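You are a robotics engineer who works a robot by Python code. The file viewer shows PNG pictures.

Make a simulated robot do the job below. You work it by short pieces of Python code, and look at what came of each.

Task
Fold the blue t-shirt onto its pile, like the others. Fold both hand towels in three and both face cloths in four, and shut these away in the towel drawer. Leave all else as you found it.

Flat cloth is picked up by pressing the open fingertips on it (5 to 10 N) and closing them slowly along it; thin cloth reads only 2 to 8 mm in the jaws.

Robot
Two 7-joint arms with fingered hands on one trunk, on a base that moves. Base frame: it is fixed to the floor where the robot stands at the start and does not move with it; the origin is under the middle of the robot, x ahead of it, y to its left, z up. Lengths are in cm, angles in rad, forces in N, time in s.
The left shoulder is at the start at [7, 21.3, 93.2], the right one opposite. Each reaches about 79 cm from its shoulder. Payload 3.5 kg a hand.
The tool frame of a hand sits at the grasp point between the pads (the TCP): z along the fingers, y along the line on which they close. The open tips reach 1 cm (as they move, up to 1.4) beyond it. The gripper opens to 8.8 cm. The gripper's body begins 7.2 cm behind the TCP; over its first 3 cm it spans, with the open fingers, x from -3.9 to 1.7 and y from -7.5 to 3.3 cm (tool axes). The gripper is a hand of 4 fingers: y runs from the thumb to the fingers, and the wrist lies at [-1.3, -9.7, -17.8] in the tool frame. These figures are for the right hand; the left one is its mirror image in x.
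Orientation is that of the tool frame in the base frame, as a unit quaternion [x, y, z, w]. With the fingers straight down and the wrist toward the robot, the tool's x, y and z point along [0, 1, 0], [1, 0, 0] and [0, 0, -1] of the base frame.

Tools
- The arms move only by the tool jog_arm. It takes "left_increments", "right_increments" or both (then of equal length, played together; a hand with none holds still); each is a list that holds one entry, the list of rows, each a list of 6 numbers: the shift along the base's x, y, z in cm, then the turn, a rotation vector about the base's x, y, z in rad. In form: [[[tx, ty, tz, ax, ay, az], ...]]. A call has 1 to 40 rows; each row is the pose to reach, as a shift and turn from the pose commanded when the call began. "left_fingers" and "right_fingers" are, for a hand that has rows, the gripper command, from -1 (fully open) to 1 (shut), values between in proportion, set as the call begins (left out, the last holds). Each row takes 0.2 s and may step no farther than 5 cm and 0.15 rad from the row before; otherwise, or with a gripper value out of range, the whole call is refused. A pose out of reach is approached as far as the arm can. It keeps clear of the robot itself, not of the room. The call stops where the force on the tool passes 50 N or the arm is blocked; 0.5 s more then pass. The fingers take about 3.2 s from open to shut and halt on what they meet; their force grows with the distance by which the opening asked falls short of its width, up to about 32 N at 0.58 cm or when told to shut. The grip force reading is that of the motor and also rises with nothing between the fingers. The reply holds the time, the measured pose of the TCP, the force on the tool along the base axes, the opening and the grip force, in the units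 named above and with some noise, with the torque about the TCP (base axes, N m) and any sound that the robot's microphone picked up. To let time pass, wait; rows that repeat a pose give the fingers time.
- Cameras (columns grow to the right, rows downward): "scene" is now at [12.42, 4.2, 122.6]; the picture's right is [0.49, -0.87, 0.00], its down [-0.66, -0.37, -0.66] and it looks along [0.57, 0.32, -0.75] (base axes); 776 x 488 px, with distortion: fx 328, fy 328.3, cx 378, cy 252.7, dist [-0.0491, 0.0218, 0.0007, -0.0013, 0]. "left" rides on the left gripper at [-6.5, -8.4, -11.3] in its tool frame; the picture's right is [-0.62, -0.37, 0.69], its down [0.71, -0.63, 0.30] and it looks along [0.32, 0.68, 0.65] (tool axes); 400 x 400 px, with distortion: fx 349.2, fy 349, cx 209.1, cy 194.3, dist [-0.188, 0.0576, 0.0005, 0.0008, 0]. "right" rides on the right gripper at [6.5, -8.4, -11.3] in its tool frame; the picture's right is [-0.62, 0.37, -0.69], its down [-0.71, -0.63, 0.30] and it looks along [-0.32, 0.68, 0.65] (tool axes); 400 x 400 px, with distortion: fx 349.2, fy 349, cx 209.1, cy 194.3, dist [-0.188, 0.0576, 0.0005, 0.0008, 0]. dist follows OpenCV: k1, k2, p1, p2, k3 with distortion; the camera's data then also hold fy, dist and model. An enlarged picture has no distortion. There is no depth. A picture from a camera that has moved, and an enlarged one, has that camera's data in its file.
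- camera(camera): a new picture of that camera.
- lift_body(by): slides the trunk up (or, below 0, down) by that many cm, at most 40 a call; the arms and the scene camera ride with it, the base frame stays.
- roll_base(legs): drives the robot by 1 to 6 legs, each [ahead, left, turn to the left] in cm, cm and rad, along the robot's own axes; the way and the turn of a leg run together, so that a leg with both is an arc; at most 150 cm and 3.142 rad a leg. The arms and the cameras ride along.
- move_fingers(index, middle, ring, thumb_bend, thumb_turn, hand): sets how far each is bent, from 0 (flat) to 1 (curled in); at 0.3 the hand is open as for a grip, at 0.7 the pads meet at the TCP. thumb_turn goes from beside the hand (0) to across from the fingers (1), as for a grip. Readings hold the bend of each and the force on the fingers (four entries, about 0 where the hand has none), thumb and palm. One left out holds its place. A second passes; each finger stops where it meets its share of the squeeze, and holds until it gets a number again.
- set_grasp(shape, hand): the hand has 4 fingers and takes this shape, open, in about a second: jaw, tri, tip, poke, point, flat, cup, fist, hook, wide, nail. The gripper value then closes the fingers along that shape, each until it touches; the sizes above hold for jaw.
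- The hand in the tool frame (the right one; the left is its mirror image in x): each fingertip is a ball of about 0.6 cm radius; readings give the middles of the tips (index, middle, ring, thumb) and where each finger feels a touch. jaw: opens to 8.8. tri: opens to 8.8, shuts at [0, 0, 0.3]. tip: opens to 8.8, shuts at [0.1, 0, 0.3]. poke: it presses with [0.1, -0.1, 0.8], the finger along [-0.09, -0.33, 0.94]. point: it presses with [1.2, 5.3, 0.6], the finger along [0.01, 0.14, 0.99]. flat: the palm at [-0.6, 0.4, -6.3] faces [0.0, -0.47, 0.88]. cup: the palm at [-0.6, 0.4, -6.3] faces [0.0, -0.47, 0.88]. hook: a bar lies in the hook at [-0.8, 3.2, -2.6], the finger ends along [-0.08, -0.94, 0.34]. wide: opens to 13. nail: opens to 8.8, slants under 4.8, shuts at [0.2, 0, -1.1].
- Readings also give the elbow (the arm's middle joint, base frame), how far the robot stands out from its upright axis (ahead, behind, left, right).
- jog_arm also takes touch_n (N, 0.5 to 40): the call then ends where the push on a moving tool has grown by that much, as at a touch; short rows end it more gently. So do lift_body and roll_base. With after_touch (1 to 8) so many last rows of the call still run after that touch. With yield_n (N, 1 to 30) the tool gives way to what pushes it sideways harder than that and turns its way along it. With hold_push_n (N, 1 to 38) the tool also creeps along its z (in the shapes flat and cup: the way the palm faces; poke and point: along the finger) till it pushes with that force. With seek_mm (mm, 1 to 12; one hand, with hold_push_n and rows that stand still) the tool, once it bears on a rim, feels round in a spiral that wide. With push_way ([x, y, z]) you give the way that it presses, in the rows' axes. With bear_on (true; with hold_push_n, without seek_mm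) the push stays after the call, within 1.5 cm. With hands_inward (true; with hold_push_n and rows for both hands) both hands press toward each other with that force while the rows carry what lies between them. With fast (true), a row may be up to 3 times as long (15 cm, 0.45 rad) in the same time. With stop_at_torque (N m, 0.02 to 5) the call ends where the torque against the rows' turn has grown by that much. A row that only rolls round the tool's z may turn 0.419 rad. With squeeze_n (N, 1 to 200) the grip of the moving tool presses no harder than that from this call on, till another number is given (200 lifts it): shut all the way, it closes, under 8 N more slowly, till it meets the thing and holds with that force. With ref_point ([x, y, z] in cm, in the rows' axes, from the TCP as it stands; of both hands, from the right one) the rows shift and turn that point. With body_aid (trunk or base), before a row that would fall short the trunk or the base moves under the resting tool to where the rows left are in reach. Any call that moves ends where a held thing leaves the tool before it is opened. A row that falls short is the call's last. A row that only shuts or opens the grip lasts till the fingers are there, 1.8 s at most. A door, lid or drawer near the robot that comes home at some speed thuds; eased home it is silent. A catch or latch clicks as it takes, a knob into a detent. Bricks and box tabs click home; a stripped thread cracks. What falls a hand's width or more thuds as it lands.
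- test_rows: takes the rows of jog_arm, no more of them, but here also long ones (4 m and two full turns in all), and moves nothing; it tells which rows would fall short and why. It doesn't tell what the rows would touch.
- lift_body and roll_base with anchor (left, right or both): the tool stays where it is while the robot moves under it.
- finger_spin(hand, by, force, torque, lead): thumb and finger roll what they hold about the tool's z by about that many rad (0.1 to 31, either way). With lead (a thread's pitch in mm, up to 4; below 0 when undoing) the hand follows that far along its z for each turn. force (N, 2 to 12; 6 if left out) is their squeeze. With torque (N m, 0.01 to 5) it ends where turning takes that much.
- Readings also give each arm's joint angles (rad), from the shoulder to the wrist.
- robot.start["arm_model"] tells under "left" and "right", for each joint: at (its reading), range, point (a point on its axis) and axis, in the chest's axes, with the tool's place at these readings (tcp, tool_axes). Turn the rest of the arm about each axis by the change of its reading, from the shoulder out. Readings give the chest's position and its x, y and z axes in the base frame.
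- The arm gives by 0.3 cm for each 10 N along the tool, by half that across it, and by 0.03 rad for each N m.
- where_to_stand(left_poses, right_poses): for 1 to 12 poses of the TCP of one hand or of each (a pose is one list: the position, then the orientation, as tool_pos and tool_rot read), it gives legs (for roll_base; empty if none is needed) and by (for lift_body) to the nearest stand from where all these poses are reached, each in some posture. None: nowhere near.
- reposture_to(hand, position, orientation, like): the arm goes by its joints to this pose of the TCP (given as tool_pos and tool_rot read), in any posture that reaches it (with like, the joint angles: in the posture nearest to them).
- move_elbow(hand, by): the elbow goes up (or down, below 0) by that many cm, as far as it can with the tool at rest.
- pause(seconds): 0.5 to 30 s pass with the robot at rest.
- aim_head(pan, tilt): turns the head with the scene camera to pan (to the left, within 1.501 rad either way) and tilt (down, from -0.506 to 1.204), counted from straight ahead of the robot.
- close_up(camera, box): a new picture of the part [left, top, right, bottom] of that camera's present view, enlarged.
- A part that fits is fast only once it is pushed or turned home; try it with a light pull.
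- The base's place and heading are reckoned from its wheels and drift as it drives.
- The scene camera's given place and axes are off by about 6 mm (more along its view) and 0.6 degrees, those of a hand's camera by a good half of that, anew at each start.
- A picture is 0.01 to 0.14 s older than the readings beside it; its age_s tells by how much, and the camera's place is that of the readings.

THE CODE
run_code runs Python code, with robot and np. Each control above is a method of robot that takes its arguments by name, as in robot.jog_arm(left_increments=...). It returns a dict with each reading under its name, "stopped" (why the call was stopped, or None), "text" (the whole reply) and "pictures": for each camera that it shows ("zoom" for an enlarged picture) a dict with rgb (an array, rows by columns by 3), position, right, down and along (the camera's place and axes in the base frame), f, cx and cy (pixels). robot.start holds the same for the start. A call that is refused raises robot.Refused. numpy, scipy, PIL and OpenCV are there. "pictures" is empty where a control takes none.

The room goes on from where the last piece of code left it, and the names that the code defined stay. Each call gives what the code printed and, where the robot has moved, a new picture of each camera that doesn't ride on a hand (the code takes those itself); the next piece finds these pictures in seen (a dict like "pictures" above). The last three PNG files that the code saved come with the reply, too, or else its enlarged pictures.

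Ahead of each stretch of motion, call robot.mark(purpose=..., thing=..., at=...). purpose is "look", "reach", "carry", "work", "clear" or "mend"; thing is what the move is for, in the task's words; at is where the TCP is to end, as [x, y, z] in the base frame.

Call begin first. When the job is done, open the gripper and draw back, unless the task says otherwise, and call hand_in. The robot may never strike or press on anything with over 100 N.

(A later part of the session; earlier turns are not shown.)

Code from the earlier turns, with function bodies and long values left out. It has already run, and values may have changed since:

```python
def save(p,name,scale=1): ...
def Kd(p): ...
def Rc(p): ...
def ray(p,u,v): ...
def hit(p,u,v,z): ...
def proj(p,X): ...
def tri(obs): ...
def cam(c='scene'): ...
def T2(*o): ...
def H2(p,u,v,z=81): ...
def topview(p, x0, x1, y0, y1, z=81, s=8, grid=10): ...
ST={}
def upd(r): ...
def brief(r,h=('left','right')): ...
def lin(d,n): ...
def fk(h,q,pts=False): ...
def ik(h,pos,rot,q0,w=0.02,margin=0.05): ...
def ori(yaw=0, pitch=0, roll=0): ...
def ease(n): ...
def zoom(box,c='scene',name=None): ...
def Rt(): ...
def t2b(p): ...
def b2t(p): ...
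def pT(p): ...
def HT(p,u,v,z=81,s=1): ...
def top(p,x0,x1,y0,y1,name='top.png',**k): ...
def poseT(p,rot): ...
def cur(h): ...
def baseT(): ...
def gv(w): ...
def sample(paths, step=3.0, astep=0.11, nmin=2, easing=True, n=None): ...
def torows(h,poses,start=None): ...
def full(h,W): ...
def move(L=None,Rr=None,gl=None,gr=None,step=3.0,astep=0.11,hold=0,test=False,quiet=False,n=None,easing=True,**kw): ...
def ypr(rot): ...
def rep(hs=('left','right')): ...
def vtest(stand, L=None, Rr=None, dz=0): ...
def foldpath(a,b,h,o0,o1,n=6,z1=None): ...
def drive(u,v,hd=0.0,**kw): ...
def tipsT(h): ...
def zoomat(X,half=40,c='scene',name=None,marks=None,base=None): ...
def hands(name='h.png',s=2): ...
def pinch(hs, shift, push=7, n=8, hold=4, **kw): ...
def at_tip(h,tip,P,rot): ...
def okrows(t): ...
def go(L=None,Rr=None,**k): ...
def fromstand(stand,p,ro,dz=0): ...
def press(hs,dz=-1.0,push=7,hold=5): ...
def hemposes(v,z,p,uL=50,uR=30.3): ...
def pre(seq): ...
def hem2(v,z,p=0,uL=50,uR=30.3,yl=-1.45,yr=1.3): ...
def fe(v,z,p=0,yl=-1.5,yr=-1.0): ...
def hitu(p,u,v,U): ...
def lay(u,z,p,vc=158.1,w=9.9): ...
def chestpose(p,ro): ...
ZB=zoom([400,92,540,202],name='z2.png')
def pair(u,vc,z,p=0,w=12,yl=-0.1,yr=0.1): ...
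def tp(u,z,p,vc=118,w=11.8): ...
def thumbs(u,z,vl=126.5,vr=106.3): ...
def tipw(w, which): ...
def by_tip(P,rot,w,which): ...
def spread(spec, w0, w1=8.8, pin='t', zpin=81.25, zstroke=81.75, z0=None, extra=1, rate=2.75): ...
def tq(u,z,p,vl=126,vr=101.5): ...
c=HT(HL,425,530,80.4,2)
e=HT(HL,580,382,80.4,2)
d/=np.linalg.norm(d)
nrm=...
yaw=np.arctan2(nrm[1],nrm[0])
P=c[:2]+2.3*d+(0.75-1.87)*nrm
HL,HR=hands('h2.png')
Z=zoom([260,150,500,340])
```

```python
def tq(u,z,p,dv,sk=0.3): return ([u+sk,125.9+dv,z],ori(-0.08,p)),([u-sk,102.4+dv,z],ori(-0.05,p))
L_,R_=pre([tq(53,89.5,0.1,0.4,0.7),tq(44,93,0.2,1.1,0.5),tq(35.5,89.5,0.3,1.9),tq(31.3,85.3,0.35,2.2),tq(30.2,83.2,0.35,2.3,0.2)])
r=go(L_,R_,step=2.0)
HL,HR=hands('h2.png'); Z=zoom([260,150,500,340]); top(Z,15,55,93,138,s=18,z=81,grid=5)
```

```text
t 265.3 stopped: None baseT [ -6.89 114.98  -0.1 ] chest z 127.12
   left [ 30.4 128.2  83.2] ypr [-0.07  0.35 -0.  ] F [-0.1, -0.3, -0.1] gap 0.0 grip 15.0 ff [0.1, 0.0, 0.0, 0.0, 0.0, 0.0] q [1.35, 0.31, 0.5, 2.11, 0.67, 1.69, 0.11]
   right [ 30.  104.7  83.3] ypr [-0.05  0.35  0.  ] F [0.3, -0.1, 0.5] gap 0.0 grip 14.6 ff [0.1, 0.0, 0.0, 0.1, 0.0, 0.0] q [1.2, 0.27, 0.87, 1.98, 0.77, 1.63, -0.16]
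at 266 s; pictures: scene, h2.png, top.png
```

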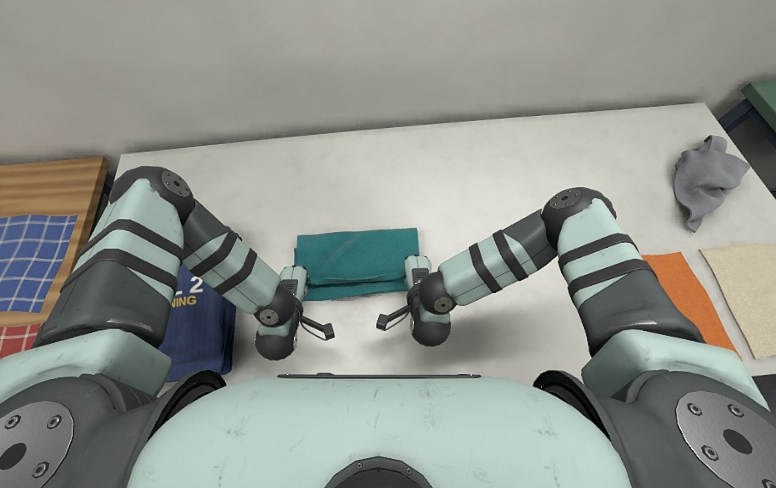

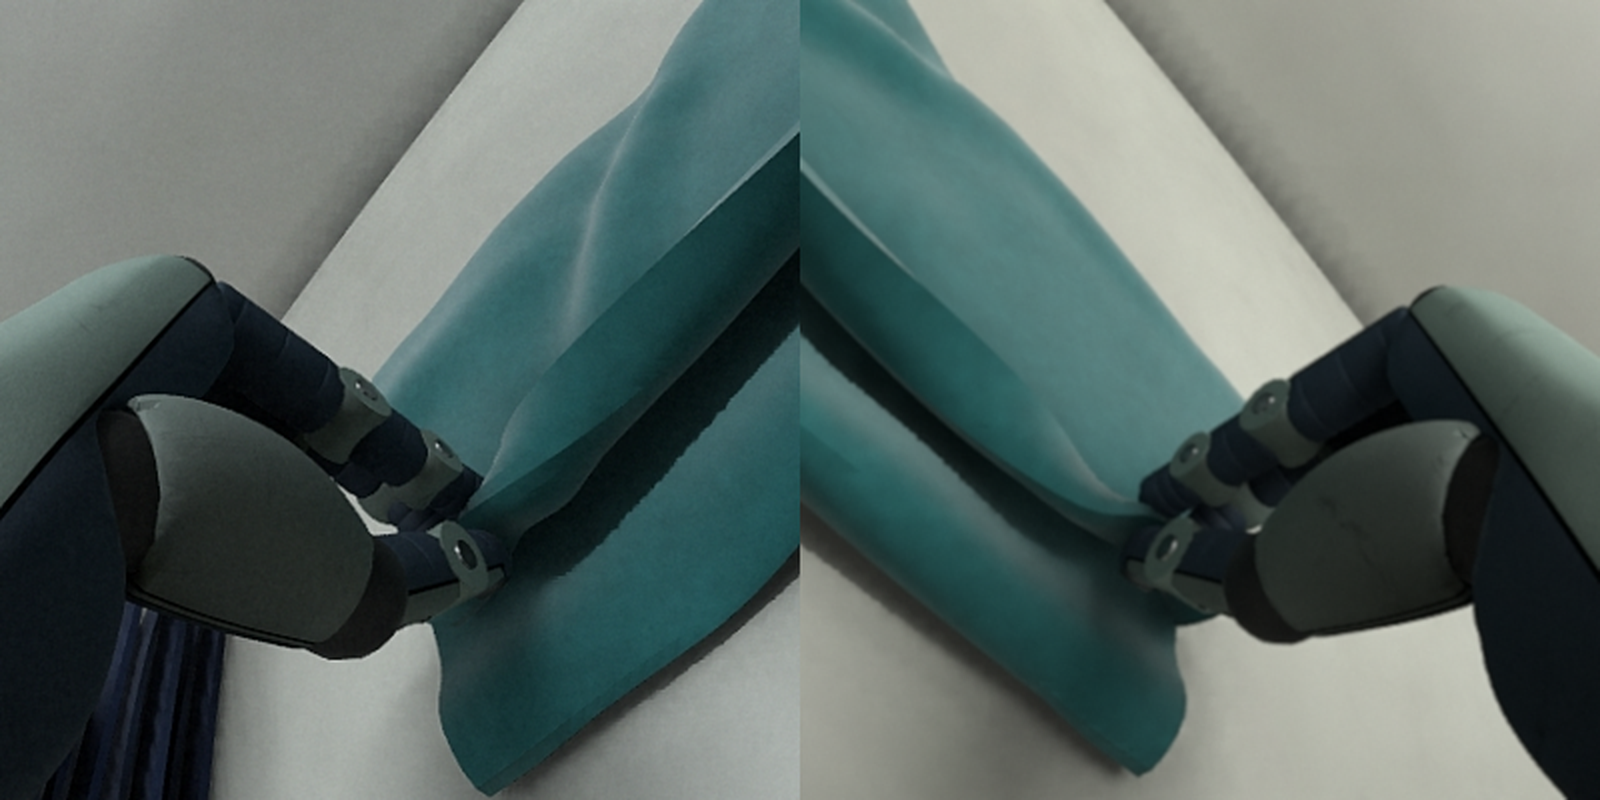

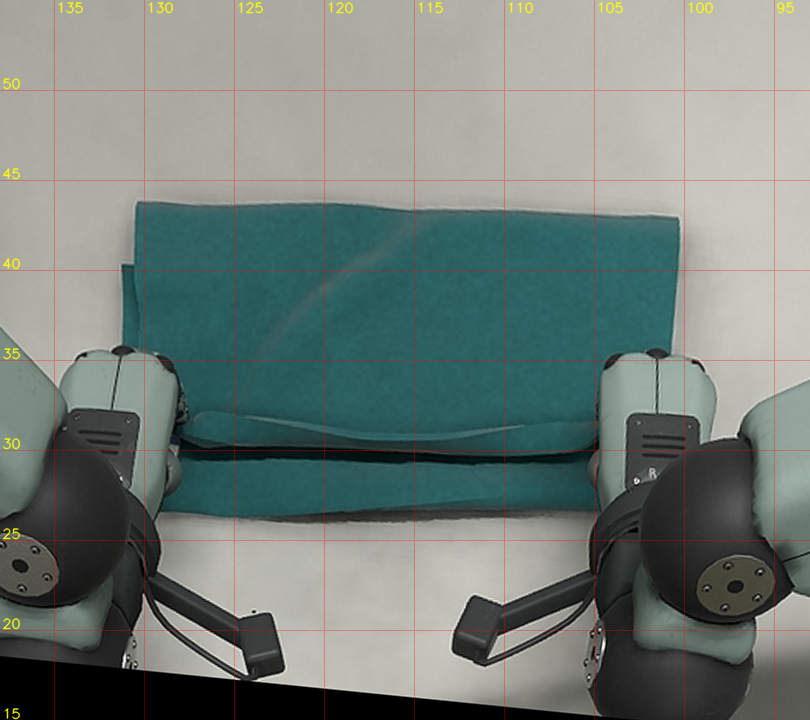

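```python
L_,R_=pre([tq(29.5,83.3,0.3,2.3,0.0)])
r=go(L_,R_,n=2)
robot.mark(purpose='clear',thing='teal hand towel',at=list(t2b([25,128,86])))
L_,R_=pre([tq(28.3,83.4,0.15,2.3,0.0),tq(26.6,83.3,0.0,2.3,0),tq(24.5,83.4,-0.05,2.3,0),tq(24.3,86,-0.05,2.3,0)])
r=go(L_,R_,n=9,easing=False,gl=gv(3.0),gr=gv(3.0))
HL,HR=hands('h2.png'); Z=zoom([260,170,460,340]); top(Z,15,55,93,138,s=18,z=81,grid=5)
```

```text
t 266.4 stopped: None baseT [ -6.89 114.98  -0.1 ] chest z 127.12
   left [ 29.5 128.2  83.3] ypr [-0.09  0.31  0.01] F [0.2, -0.2, -0.3] gap 0.0 grip 15.2 ff [0.1, 0.0, 0.0, 0.0, 0.0, 0.0] q [1.36, 0.34, 0.51, 2.15, 0.67, 1.66, 0.07]
   right [ 29.5 104.7  83.3] ypr [-0.05  0.3   0.  ] F [0.3, 0.3, 0.2] gap 0.0 grip 15.5 ff [0.1, 0.0, 0.0, 0.1, 0.0, 0.0] q [1.2, 0.3, 0.89, 2.01, 0.78, 1.59, -0.18]
t 269.4 stopped: None baseT [ -6.89 114.98  -0.1 ] chest z 127.15
   left [ 24.2 128.2  86. ] ypr [-0.08 -0.05 -0.  ] F [0.1, 0.0, -0.4] gap 3.15 grip 0.1 ff [0.0, 0.0, 0.0, 0.0, 0.0, 0.1] q [0.48, 0.9, 1.93, 2.37, 1.13, 1.39, -0.65]
   right [ 24.3 104.7  86. ] ypr [-0.05 -0.05 -0.  ] F [0.4, 0.1, -0.1] gap 3.14 grip 0.0 ff [0.1, 0.1, 0.0, 0.0, 0.1, 0.1] q [0.21, 0.52, 2.25, 2.22, 1.03, 1.56, -1.16]
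at 269 s; pictures: scene, h2.png, top.png
```

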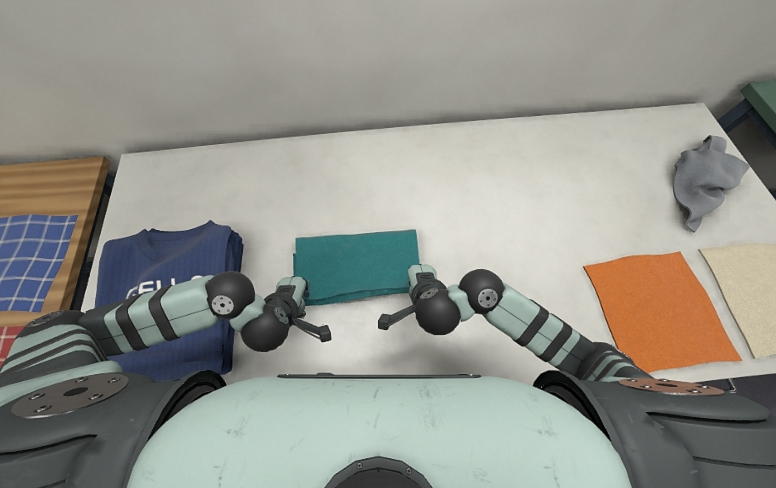

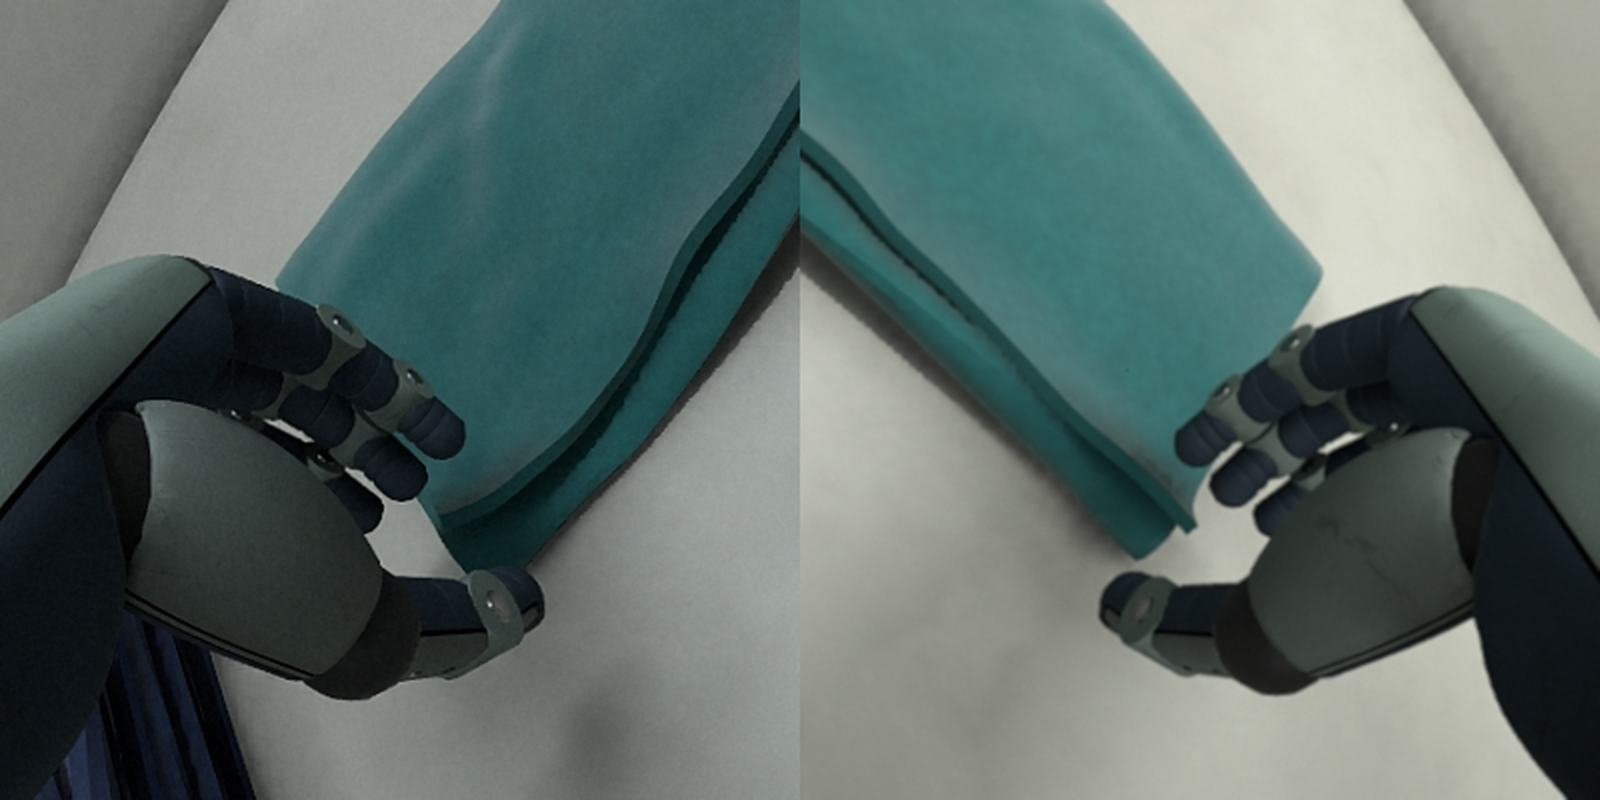

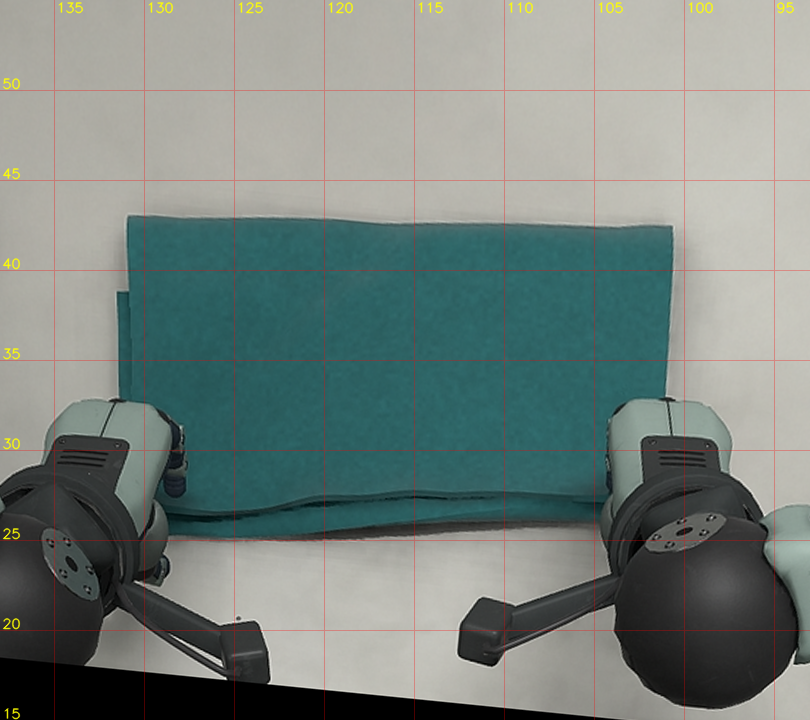

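```python
ZG1=zoom([640,125,776,240]); save(ZG1,'z1.png',2); print(ST['left_elbow'],ST['right_elbow'])
```

```text
[52.18, 166.78, 109.5] [49.6, 90.21, 101.41]
at 269 s; pictures: z1.png
```

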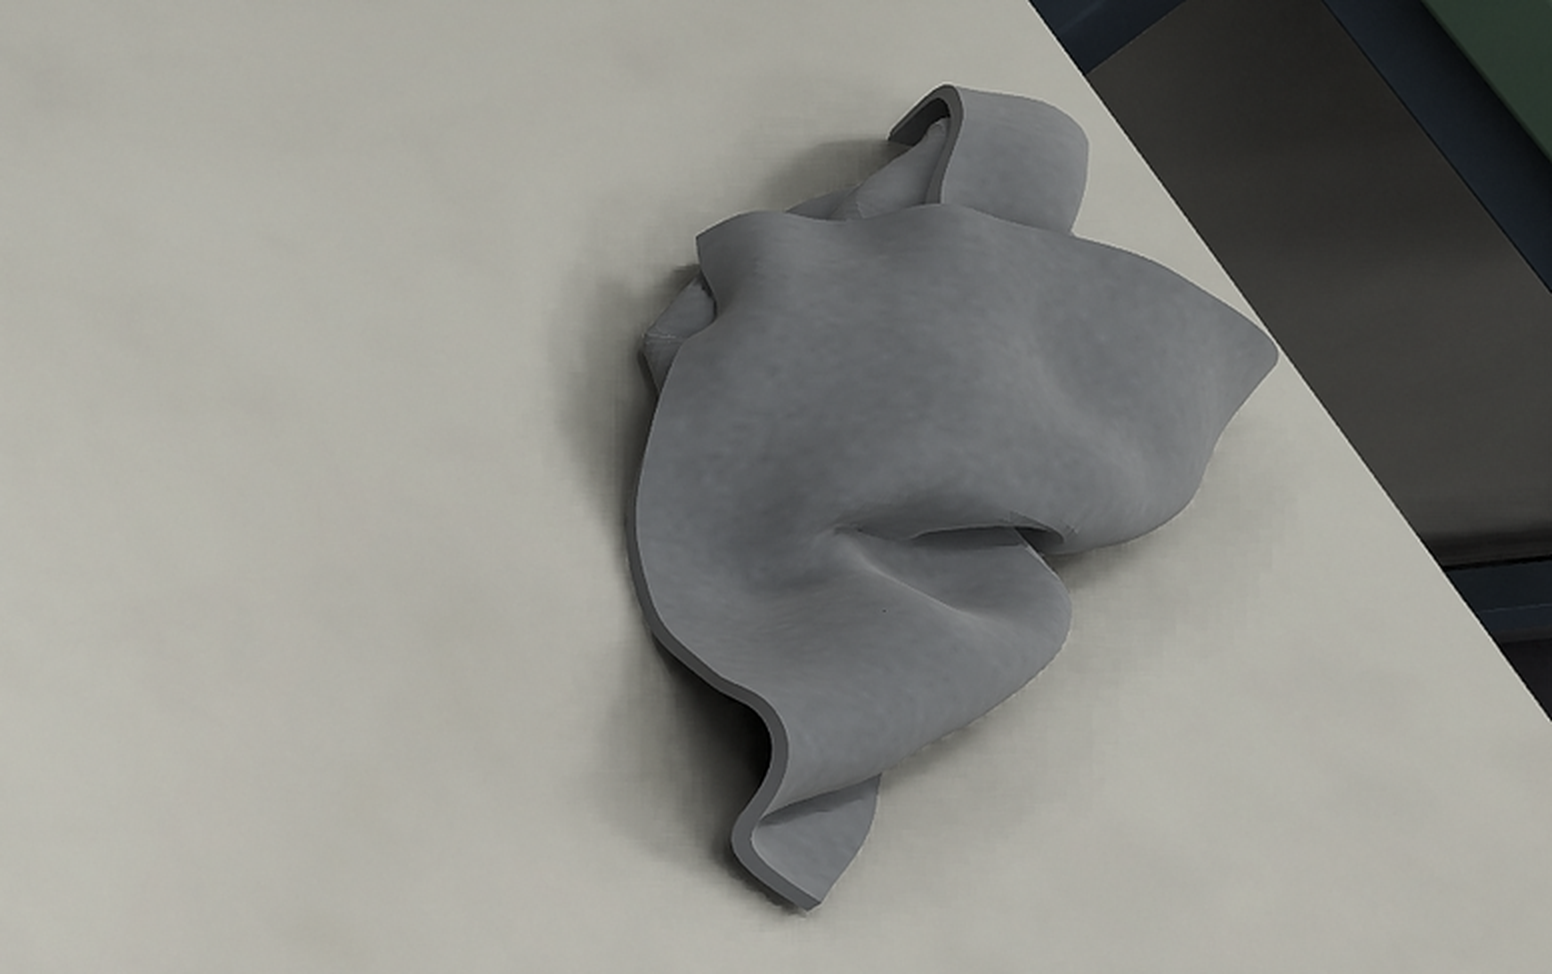

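```python
def TT(*o):
    X,e=tri([(pT(p),u/2,v/2) for p,u,v in o]); return np.round(X,1),np.round(e,2)
print('A',TT((ZB,443,905),(ZG1,818,905)))
print('peakC',TT((ZB,660,210),(ZG1,750,211)))
print('B',TT((ZB,1122,410),(ZG1,1278,352)))
print('lobe',TT((ZB,922,97),(ZG1,950,88)))
print('hump2',TT((ZB,775,204),(ZG1,935,205)))
print('bend',TT((ZB,392,825),(ZG1,752,830)))
print('kink',TT((ZB,412,668),(ZG1,770,705)))
print('pleat',TT((ZB,592,522),(ZG1,835,530)))
for z in(81,83,85): print(z,'C',HT(ZG1,698,237,z,2),'D',HT(ZG1,890,135,z,2),'mid',HT(ZG1,636,520,z,2))
```

```text
A (array([34.1, 28.3, 81.1]), array([0.45, 0.45]))
peakC (array([58.6, 20. , 83.3]), array([0.43, 0.43]))
B (array([50.8,  6.2, 83.4]), array([0.73, 0.73]))
lobe (array([62.7, 11.2, 83.8]), array([0.38, 0.38]))
hump2 (array([56.3, 17.2, 85.8]), array([0.4, 0.4]))
bend (array([36.5, 29.8, 81.7]), array([0.46, 0.46]))
kink (array([40.1, 29.4, 83.9]), array([0.07, 0.07]))
pleat (array([46.3, 23.3, 83.1]), array([0.28, 0.28]))
81 C [60.  18.8 81. ] D [63.7  9.8 81. ] mid [48.9 26.6 81. ]
83 C [58.5 21.4 83. ] D [62.1 12.7 83. ] mid [47.6 29.  83. ]
85 C [57. 24. 85.] D [60.5 15.5 85. ] mid [46.4 31.4 85. ]
at 269 s; pictures: none, as the robot has not moved
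```

```python
for yl,yr in((0.2,1.2),(-0.3,1.2),(0,0.7),(-0.3,0.7)):
    w=robot.where_to_stand(left_poses=[poseT([35.5,28,81.3],ori(yl))],right_poses=[poseT([57.5,19.5,82.5],ori(yr))])
    b=baseT()
    if w['legs'] is not None:
        l=w['legs']; p=b[:2]+np.array([[np.cos(b[2]),-np.sin(b[2])],[np.sin(b[2]),np.cos(b[2])]])@np.array(l[0][:2]); print(yl,yr,l,p,b[2]+sum(x[2] for x in l),w['by'])
    else: print(yl,yr,None)
for st in((-5,33,0.1),(-5,33,0.25),(-7,31,0.15),(-3,35,0.1)):
  for dz in(0,-8):
    Lw=[([40,50,97],ori(-0.5)),([36,30,88],ori(0)),([35.5,28,81.3],ori(0))]
    Rw=[([45,12,97],ori(0.5)),([56,19,90],ori(0.9)),([57.5,19.5,82.5],ori(0.9))]
    print(st,dz,[s[:130].replace('hand would fall short','') for s in vtest(st,Lw,Rw,dz)])
```

```text
0.2 1.2 [[7.5, -75.0, 0.0], [0.0, 0.0, 0.262]] [-7.21 39.6 ] 0.15800000000000003 -20.0
-0.3 1.2 [[7.5, -75.0, 0.0], [0.0, 0.0, 0.262]] [-7.21 39.6 ] 0.15800000000000003 -20.0
0 0.7 [[7.5, -67.5, 0.0]] [-6.44 47.06] -0.104 -20.0
-0.3 0.7 [[7.5, -75.0, 0.0], [0.0, 0.0, 0.262]] [-7.21 39.6 ] 0.15800000000000003 -20.0
(-5, 33, 0.1) 0 ['left : row 3 (row 3: the arm would meet the other arm; short by 6.6 cm and 0.0 rad; the last pose is in reach', 'right : row 1, 2, 3 (row 1: joint 3, 7 at its end (1 is at the shoulder); short by 18.9 cm and 0.244 rad; ano']
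(-5, 33, 0.1) -8 ['left : row 1, 2, 3 (row 1: joint 3, 7 at its end (1 is at the shoulder); short by 19.1 cm and 0.471 rad; the ', 'right : row 1, 2, 3 (row 1: joint 3, 7 at its end (1 is at the shoulder); short by 21.2 cm and 0.262 rad; ano']
(-5, 33, 0.25) 0 ['left : row 2, 3 (row 2: the arm would meet the other arm; short by 3.4 cm and 0.07 rad; the last pose is in r', 'right : row 1, 2, 3 (row 1: joint 3, 7 at its end (1 is at the shoulder); short by 21.2 cm and 0.157 rad; ano']
(-5, 33, 0.25) -8 ['left : row 1, 2, 3 (row 1: joint 3, 7 at its end (1 is at the shoulder); short by 20.4 cm and 0.576 rad; the ', 'right : row 1, 2, 3 (row 1: joint 3, 7 at its end (1 is at the shoulder); short by 23.1 cm and 0.157 rad; ano']
(-7, 31, 0.15) 0 ['left : row 3 (row 3: the arm would meet the other arm; short by 5.0 cm and 0.0 rad; the last pose is in reach', 'right : row 1, 2, 3 (row 1: joint 3, 7 at its end (1 is at the shoulder); short by 19.5 cm and 0.227 rad; ano']
(-7, 31, 0.15) -8 ['left : row 1, 2, 3 (row 1: joint 3, 7 at its end (1 is at the shoulder); short by 21.5 cm and 0.524 rad; anot', 'right : row 1, 2, 3 (row 1: joint 3, 7 at its end (1 is at the shoulder); short by 21.8 cm and 0.209 rad; ano']
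(-3, 35, 0.1) 0 ['left : row 2, 3 (row 2: the arm would meet the other arm; short by 1.1 cm and 0.017 rad; the last pose is in ', 'right : row 1, 2, 3 (row 1: joint 3, 7 at its end (1 is at the shoulder); short by 19.1 cm and 0.244 rad; ano']
(-3, 35, 0.1) -8 ['left : row 1, 2, 3 (row 1: joint 3, 7 at its end (1 is at the shoulder); short by 17.2 cm and 0.454 rad; the ', 'right : row 1, 2, 3 (row 1: joint 3, 7 at its end (1 is at the shoulder); short by 21.3 cm and 0.262 rad; ano']
at 269 s; pictures: scene
```

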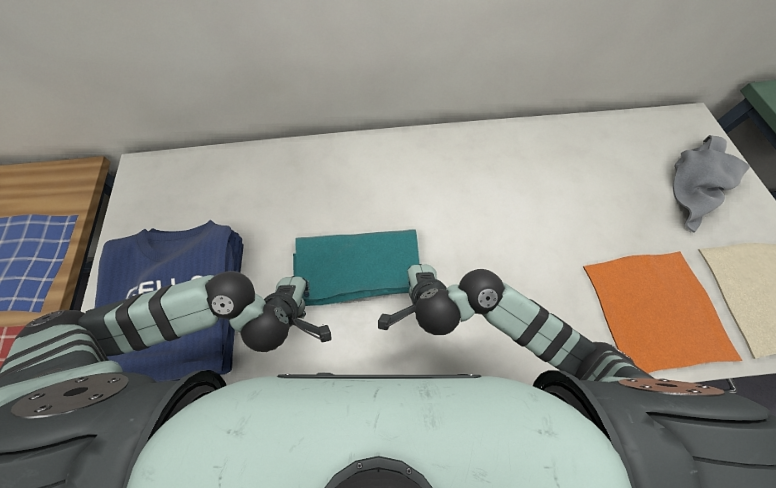

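```python
for Lw,Rw in (([([34,128,90],ori(-0.2,0.2)),([46,134,96],ori(-0.5,0.1))],[([34,104,90],ori(0.1,0.2)),([44,92,96],ori(0.5,0.1))]),
              ([([27,128,90],ori(-0.5,0.0)),([38,136,96],ori(-0.9,0.0))],[([27,104,90],ori(0.4,0.0)),([38,92,96],ori(0.8,0.0))]),
              ([([26,128,93],ori(-0.1,0.0))],[([26,104,93],ori(-0.05,0.0))]),
              ([([36,128,88],ori(-0.1,0.3)),([48,128,92],ori(-0.1,0.2))],[([36,104,88],ori(-0.05,0.3)),([48,104,92],ori(-0.05,0.2))])):
    move(Lw,Rw,test=True,step=3.5)
```

```text
10 rows: ['every row is in reach']
11 rows: ['every row is in reach']
3 rows: ['left hand would fall short: row 3 (row 3: joint 3, 4 at its end (1 is at the shoulder); short by 2.2 cm and 0.017 rad; the last pose is in reach with the trunk moved by -35.0 cm; with body_aid the robot looks for a place from which the rows are in reach)']
9 rows: ['every row is in reach']
at 269 s; pictures: scene
```

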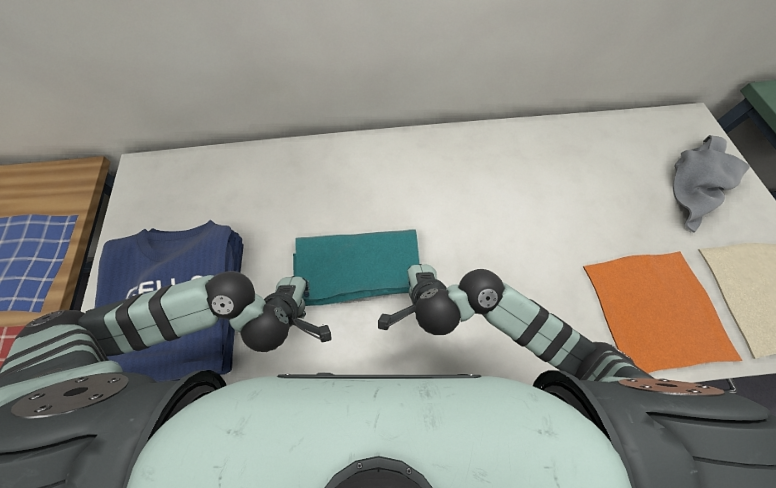

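```python
robot.mark(purpose='reach',thing='grey hand towel',at=list(t2b([57.5,19.5,83])))
r=go([([34,128,90],ori(-0.2,0.2)),([44,132,96],ori(-0.5,0.1))],[([34,104,90],ori(0.1,0.2)),([44,92,96],ori(0.5,0.1))],step=3.5)
Z=zoom([260,170,460,340]); top(Z,15,55,93,138,s=14,z=81,grid=5)
for st in((-5,33,0.1),(-5,33,0.25),(-7,31,0.15),(-3,35,0.1),(-7,38,0.16)):
  for dz in(0,-10):
    Lw=[([38,42,95],ori(-0.5)),([36,30,88],ori(-0.3)),([35.5,28,81.3],ori(-0.3))]
    Rw=[([50,16,95],ori(0.7)),([56,19,90],ori(1.0)),([57.5,19.5,82.5],ori(1.0))]
    print(st,dz,[s[:110].replace('hand would fall short','') for s in vtest(st,Lw,Rw,dz)])
```

```text
t 273.1 stopped: None baseT [ -6.89 114.98  -0.1 ] chest z 127.25
   left [ 44.  132.   95.9] ypr [-0.5  0.1 -0. ] F [-0.2, 0.0, 0.1] gap 3.15 grip 0.0 ff [0.0, 0.1, 0.0, 0.0, 0.0, 0.0] q [2.07, -0.06, -0.45, 2.02, -0.84, 0.53, -0.63]
   right [44.1 92.  96. ] ypr [0.5 0.1 0. ] F [0.2, 0.0, 0.2] gap 3.12 grip 0.0 ff [0.0, 0.0, 0.0, 0.0, 0.0, 0.1] q [1.76, 0.89, 0.92, 1.84, 0.32, 0.22, -1.35]
(-5, 33, 0.1) 0 ['every row is in reach']
(-5, 33, 0.1) -10 ['every row is in reach']
(-5, 33, 0.25) 0 ['every row is in reach']
(-5, 33, 0.25) -10 ['every row is in reach']
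(-7, 31, 0.15) 0 ['every row is in reach']
(-7, 31, 0.15) -10 ['every row is in reach']
(-3, 35, 0.1) 0 ['every row is in reach']
(-3, 35, 0.1) -10 ['every row is in reach']
(-7, 38, 0.16) 0 ['every row is in reach']
(-7, 38, 0.16) -10 ['every row is in reach']
at 273 s; pictures: scene, top.png
```

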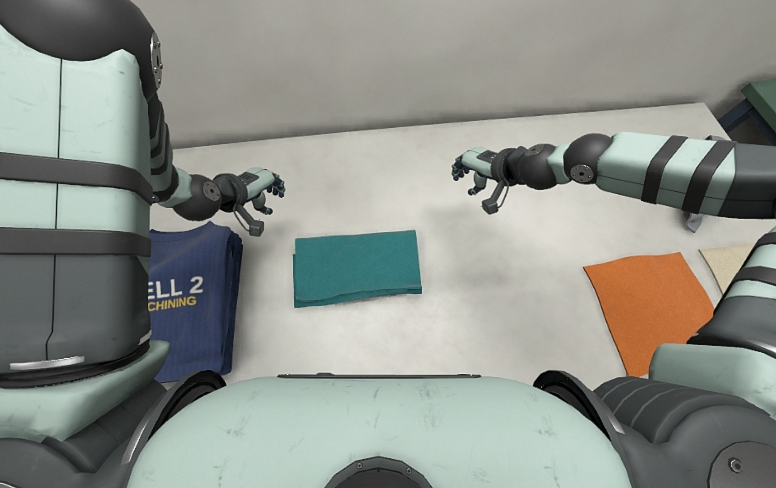

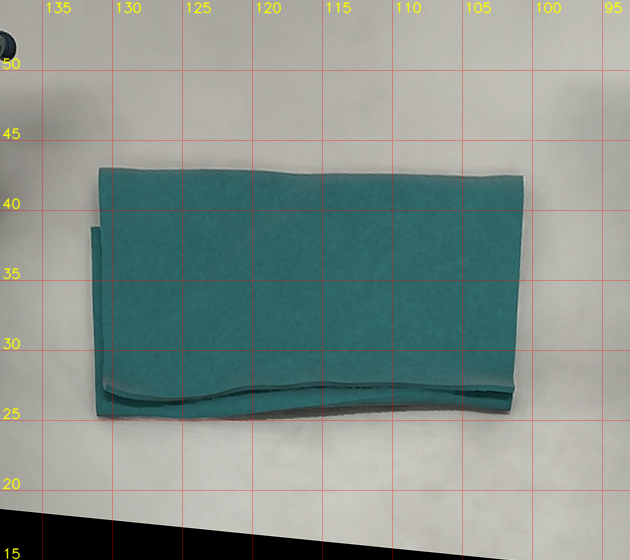

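```python
r=drive(-7,38,0.16)
S=cam(); HL,HR=hands('h2.png'); ZG=zoomat([48,19,82],58); save(ZG,'z1.png',2)
```

```text
t 277.7 stopped: None baseT [-6.91 37.49  0.15] chest z 127.27
   left [38.5 66.7 95.9] ypr [-0.25  0.1  -0.01] F [-0.3, -0.1, 0.0] gap 3.15 grip 0.0 ff [0.1, 0.0, 0.1, 0.0, 0.1, 0.0] q [2.07, -0.06, -0.45, 2.02, -0.84, 0.53, -0.63]
   right [48.6 28.  96. ] ypr [0.76 0.1  0.  ] F [0.1, 0.0, 0.1] gap 3.12 grip 0.1 ff [0.1, 0.0, 0.0, 0.1, 0.1, 0.1] q [1.76, 0.89, 0.92, 1.84, 0.32, 0.22, -1.35]
at 278 s; pictures: scene, h2.png, z1.png
```

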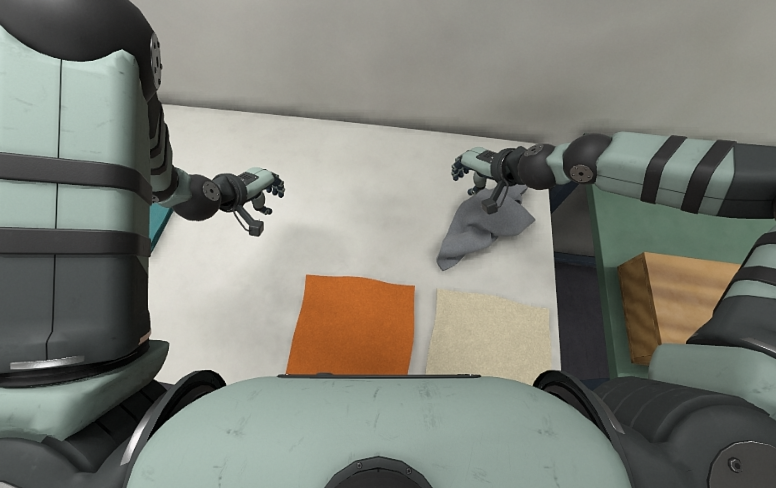

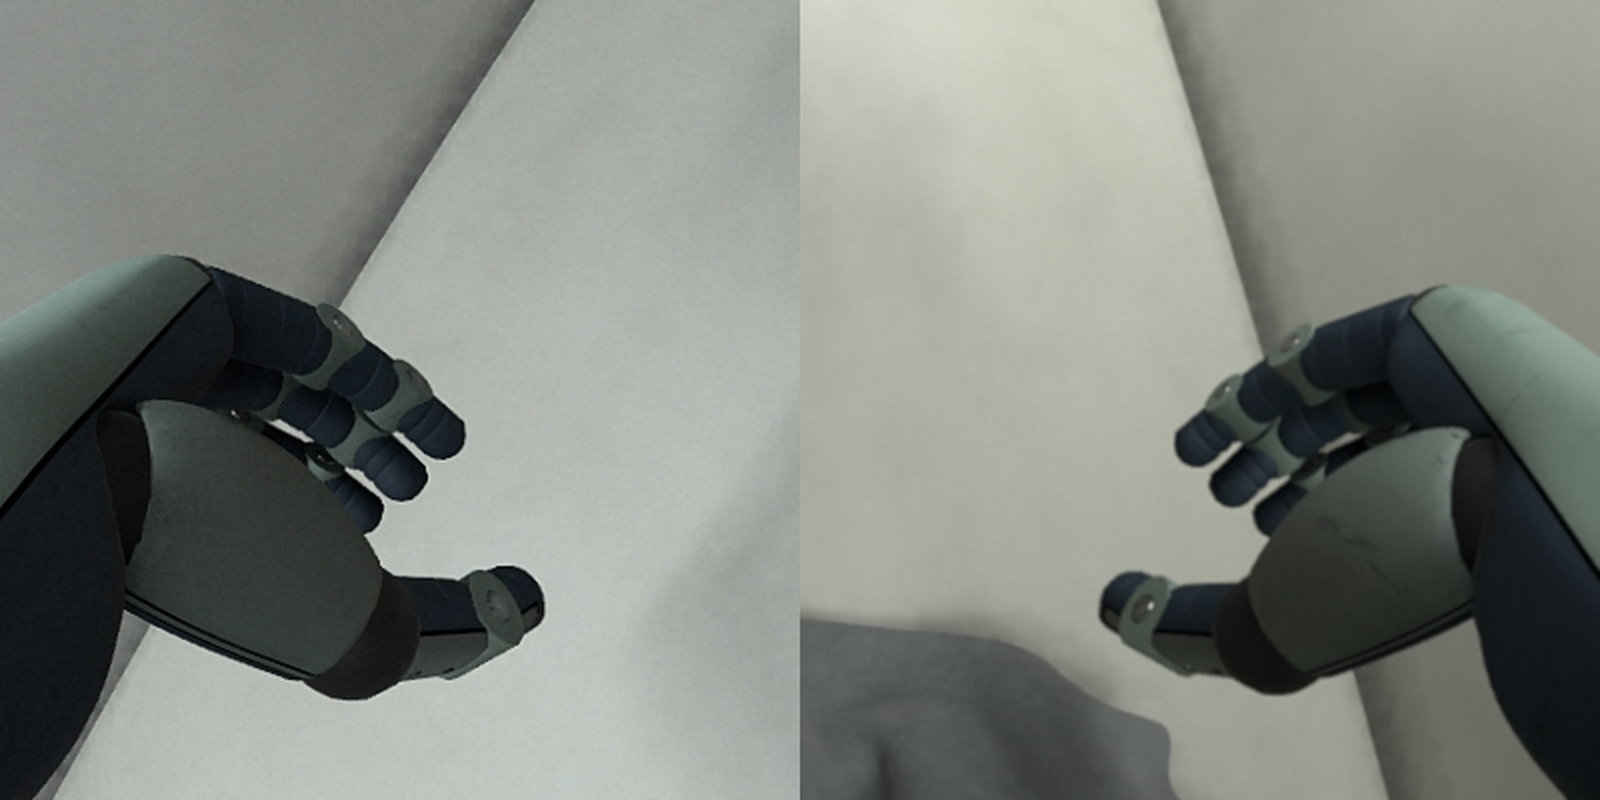

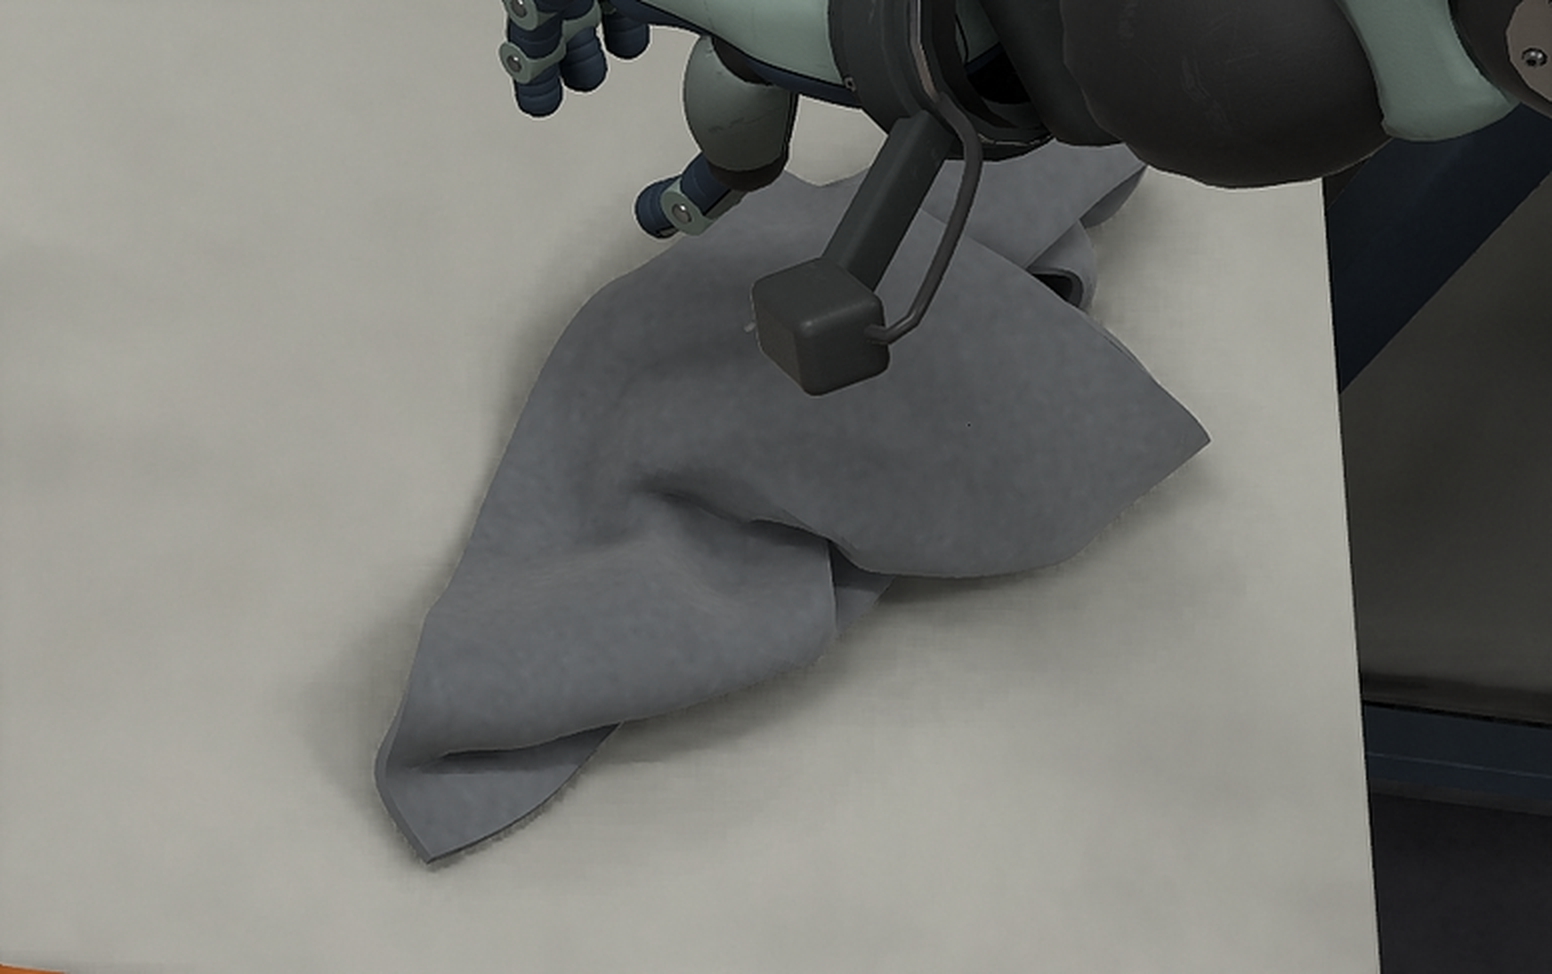

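```python
Lw=[([37,48,94],ori(-0.3,0.05)),([34.5,29,87.5],ori(-0.3))]
Rw=[([53,24,94],ori(0.85,0.05)),([57.5,20.5,89],ori(1.0))]
r=go(Lw,Rw,gl=gv(3.6),gr=gv(3.6),step=3.2)
HR0=HR
HL,HR=hands('h2.png'); ZG2=zoomat([48,19,82],58); save(ZG2,'z1.png',2)
```

```text
t 281.7 stopped: None baseT [-6.91 37.49  0.15] chest z 127.25
   left [34.5 29.  87.5] ypr [-0.3 -0.  -0. ] F [-0.1, -0.1, -0.1] gap 3.62 grip 0.0 ff [0.0, 0.1, 0.0, 0.0, 0.1, 0.0] q [1.52, -0.28, 1.01, 1.56, 0.89, 0.68, -0.23]
   right [57.5 20.4 89. ] ypr [1. 0. 0.] F [0.1, 0.3, 0.4] gap 3.62 grip 0.1 ff [0.0, 0.0, 0.0, 0.0, 0.0, 0.0] q [1.54, 0.66, 0.85, 1.05, 0.2, -0.44, -1.63]
at 282 s; pictures: scene, h2.png, z1.png
```

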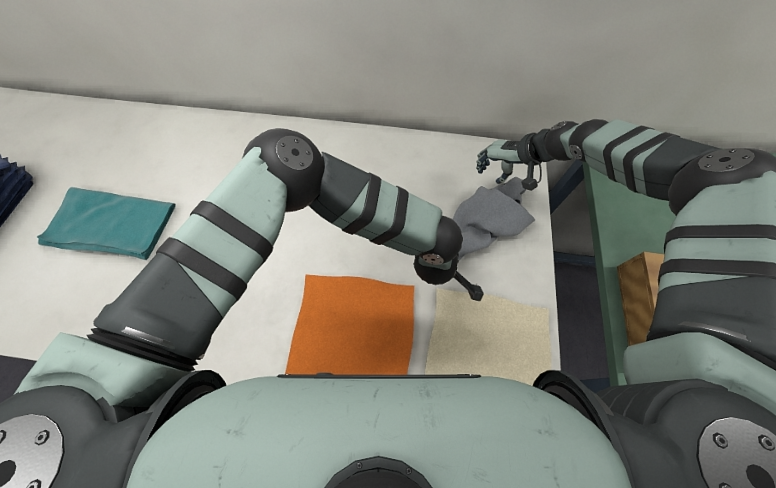

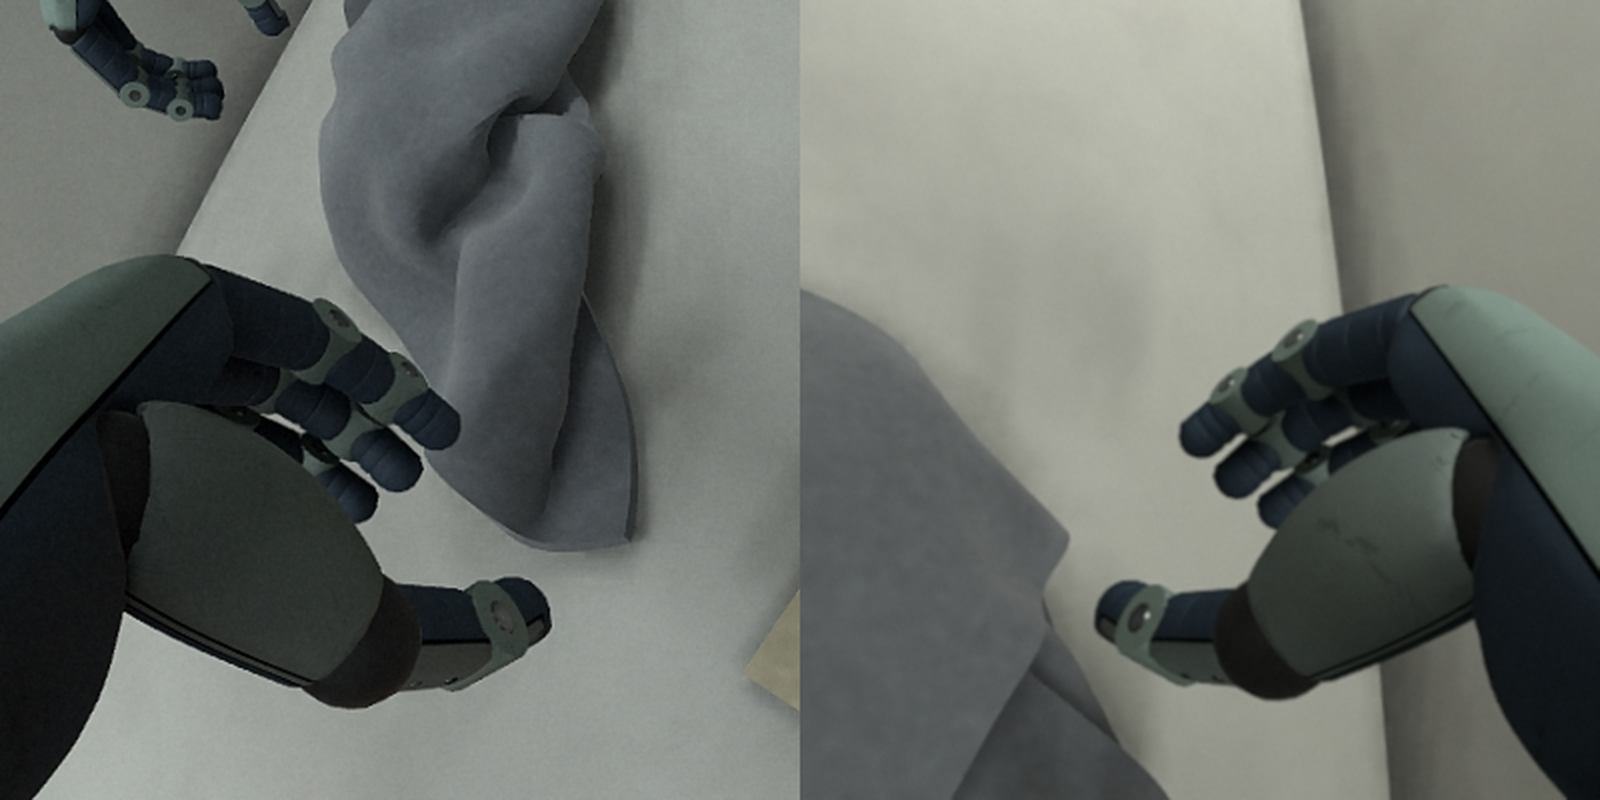

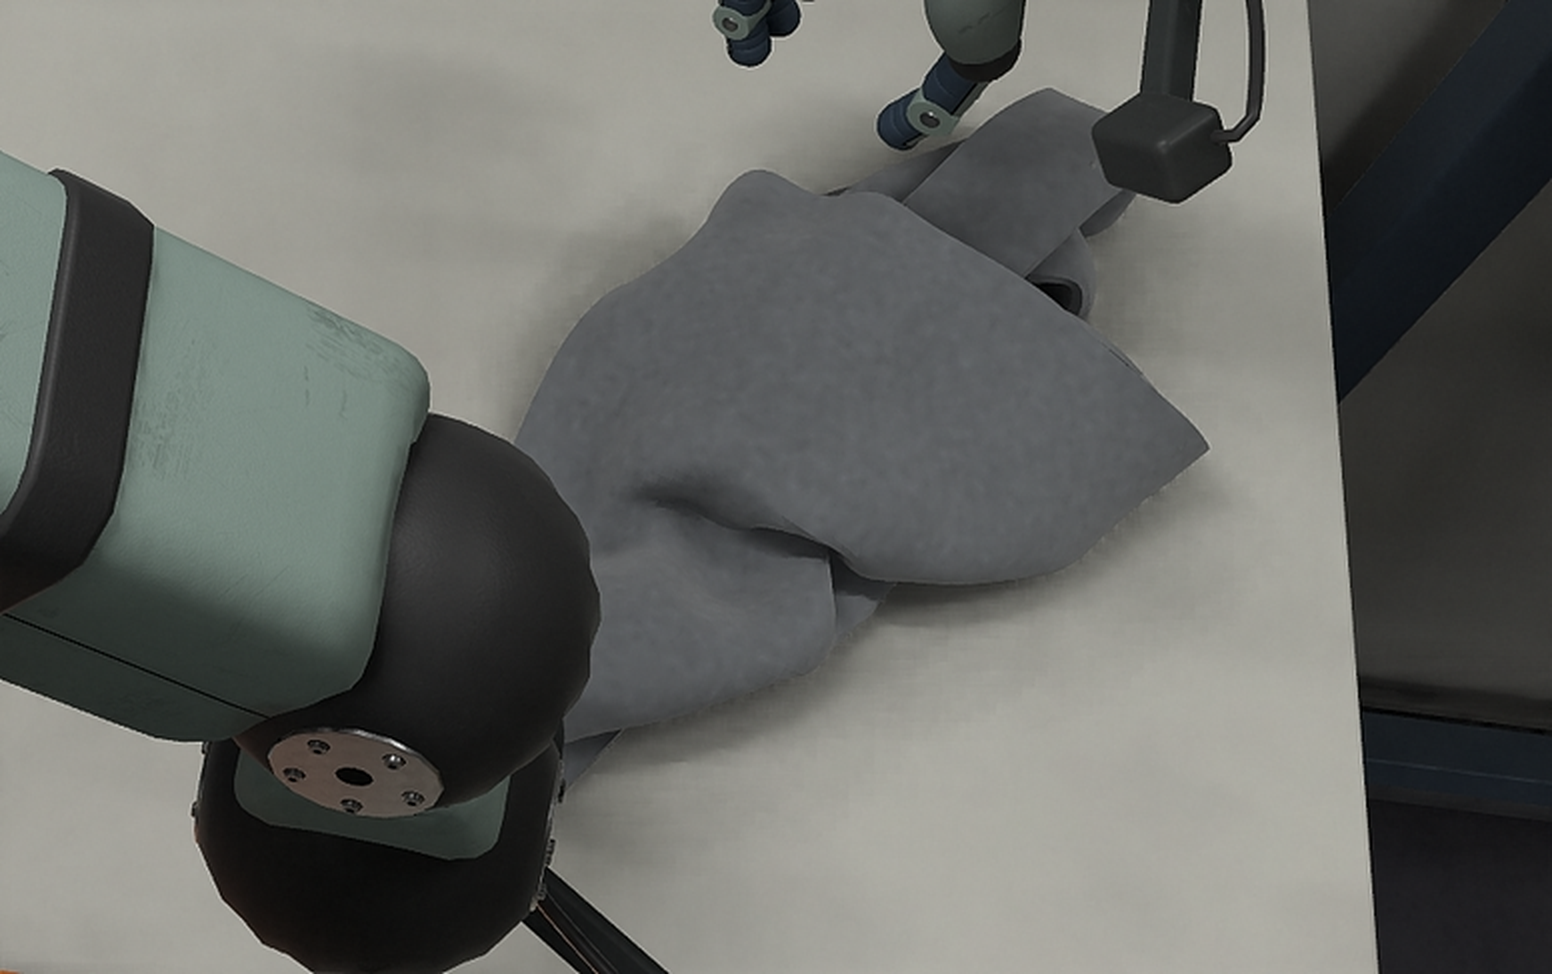

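```python
print('C hand-hand',TT((HR0,368,726),(HR,270,540)))
print('C hand-scene',TT((ZG2,757,171),(HR,270,540)))
print('C left-right',TT((HL,332,58),(HR,270,540)))
print('notch',TT((HR0,372,775),(HR,243,597)))
print('hump',TT((HR0,190,640),(HR,90,335)),TT((ZG2,610,293),(HR,90,335)))
print('A',TT((HL,627,540),(ZG,430,859)),HT(HL,627,540,80.7,2))
print('A bend',TT((HL,540,530),(ZG,395,775)),HT(HL,540,530,81.3,2))
print('long edge',HT(HL,630,440,80.7,2),HT(HL,610,345,80.7,2))
print('roll lower',[HT(HL,u,v,82,2) for u,v in((552,480),(568,400),(583,300))])
print(tipsT('left'),tipsT('right'))
```

```text
C hand-hand (array([58.8, 21. , 82.3]), array([0.13, 0.13]))
C hand-scene (array([57.3, 20.4, 85.1]), array([0.35, 0.35]))
C left-right (array([54.7, 18.6, 87.2]), array([1.32, 1.32]))
notch (array([57.6, 19.2, 83.1]), array([0.21, 0.21]))
hump (array([52.7, 26.6, 80.2]), array([0.28, 0.28])) (array([52. , 24.6, 85.2]), array([0.45, 0.45]))
A (array([34.8, 28.2, 80.3]), array([0.36, 0.36])) [34.2 28.2 80.7]
A bend (array([37.2, 29.4, 80.7]), array([0.28, 0.28])) [36.5 29.4 81.3]
long edge [35.8 25.7 80.7] [38.2 23.4 80.7]
roll lower [array([36.6, 27.8, 82. ]), array([37.6, 25.6, 82. ]), array([39. , 22.6, 82. ])]
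[[36.61 27.7  87.16]
 [37.14 29.18 87.17]
 [37.49 30.41 87.52]
 [32.25 29.65 87.32]] [[58.38 22.68 88.63]
 [59.64 21.87 88.67]
 [60.69 21.16 88.92]
 [56.15 18.22 88.79]]
at 282 s; pictures: none, as the robot has not moved
```

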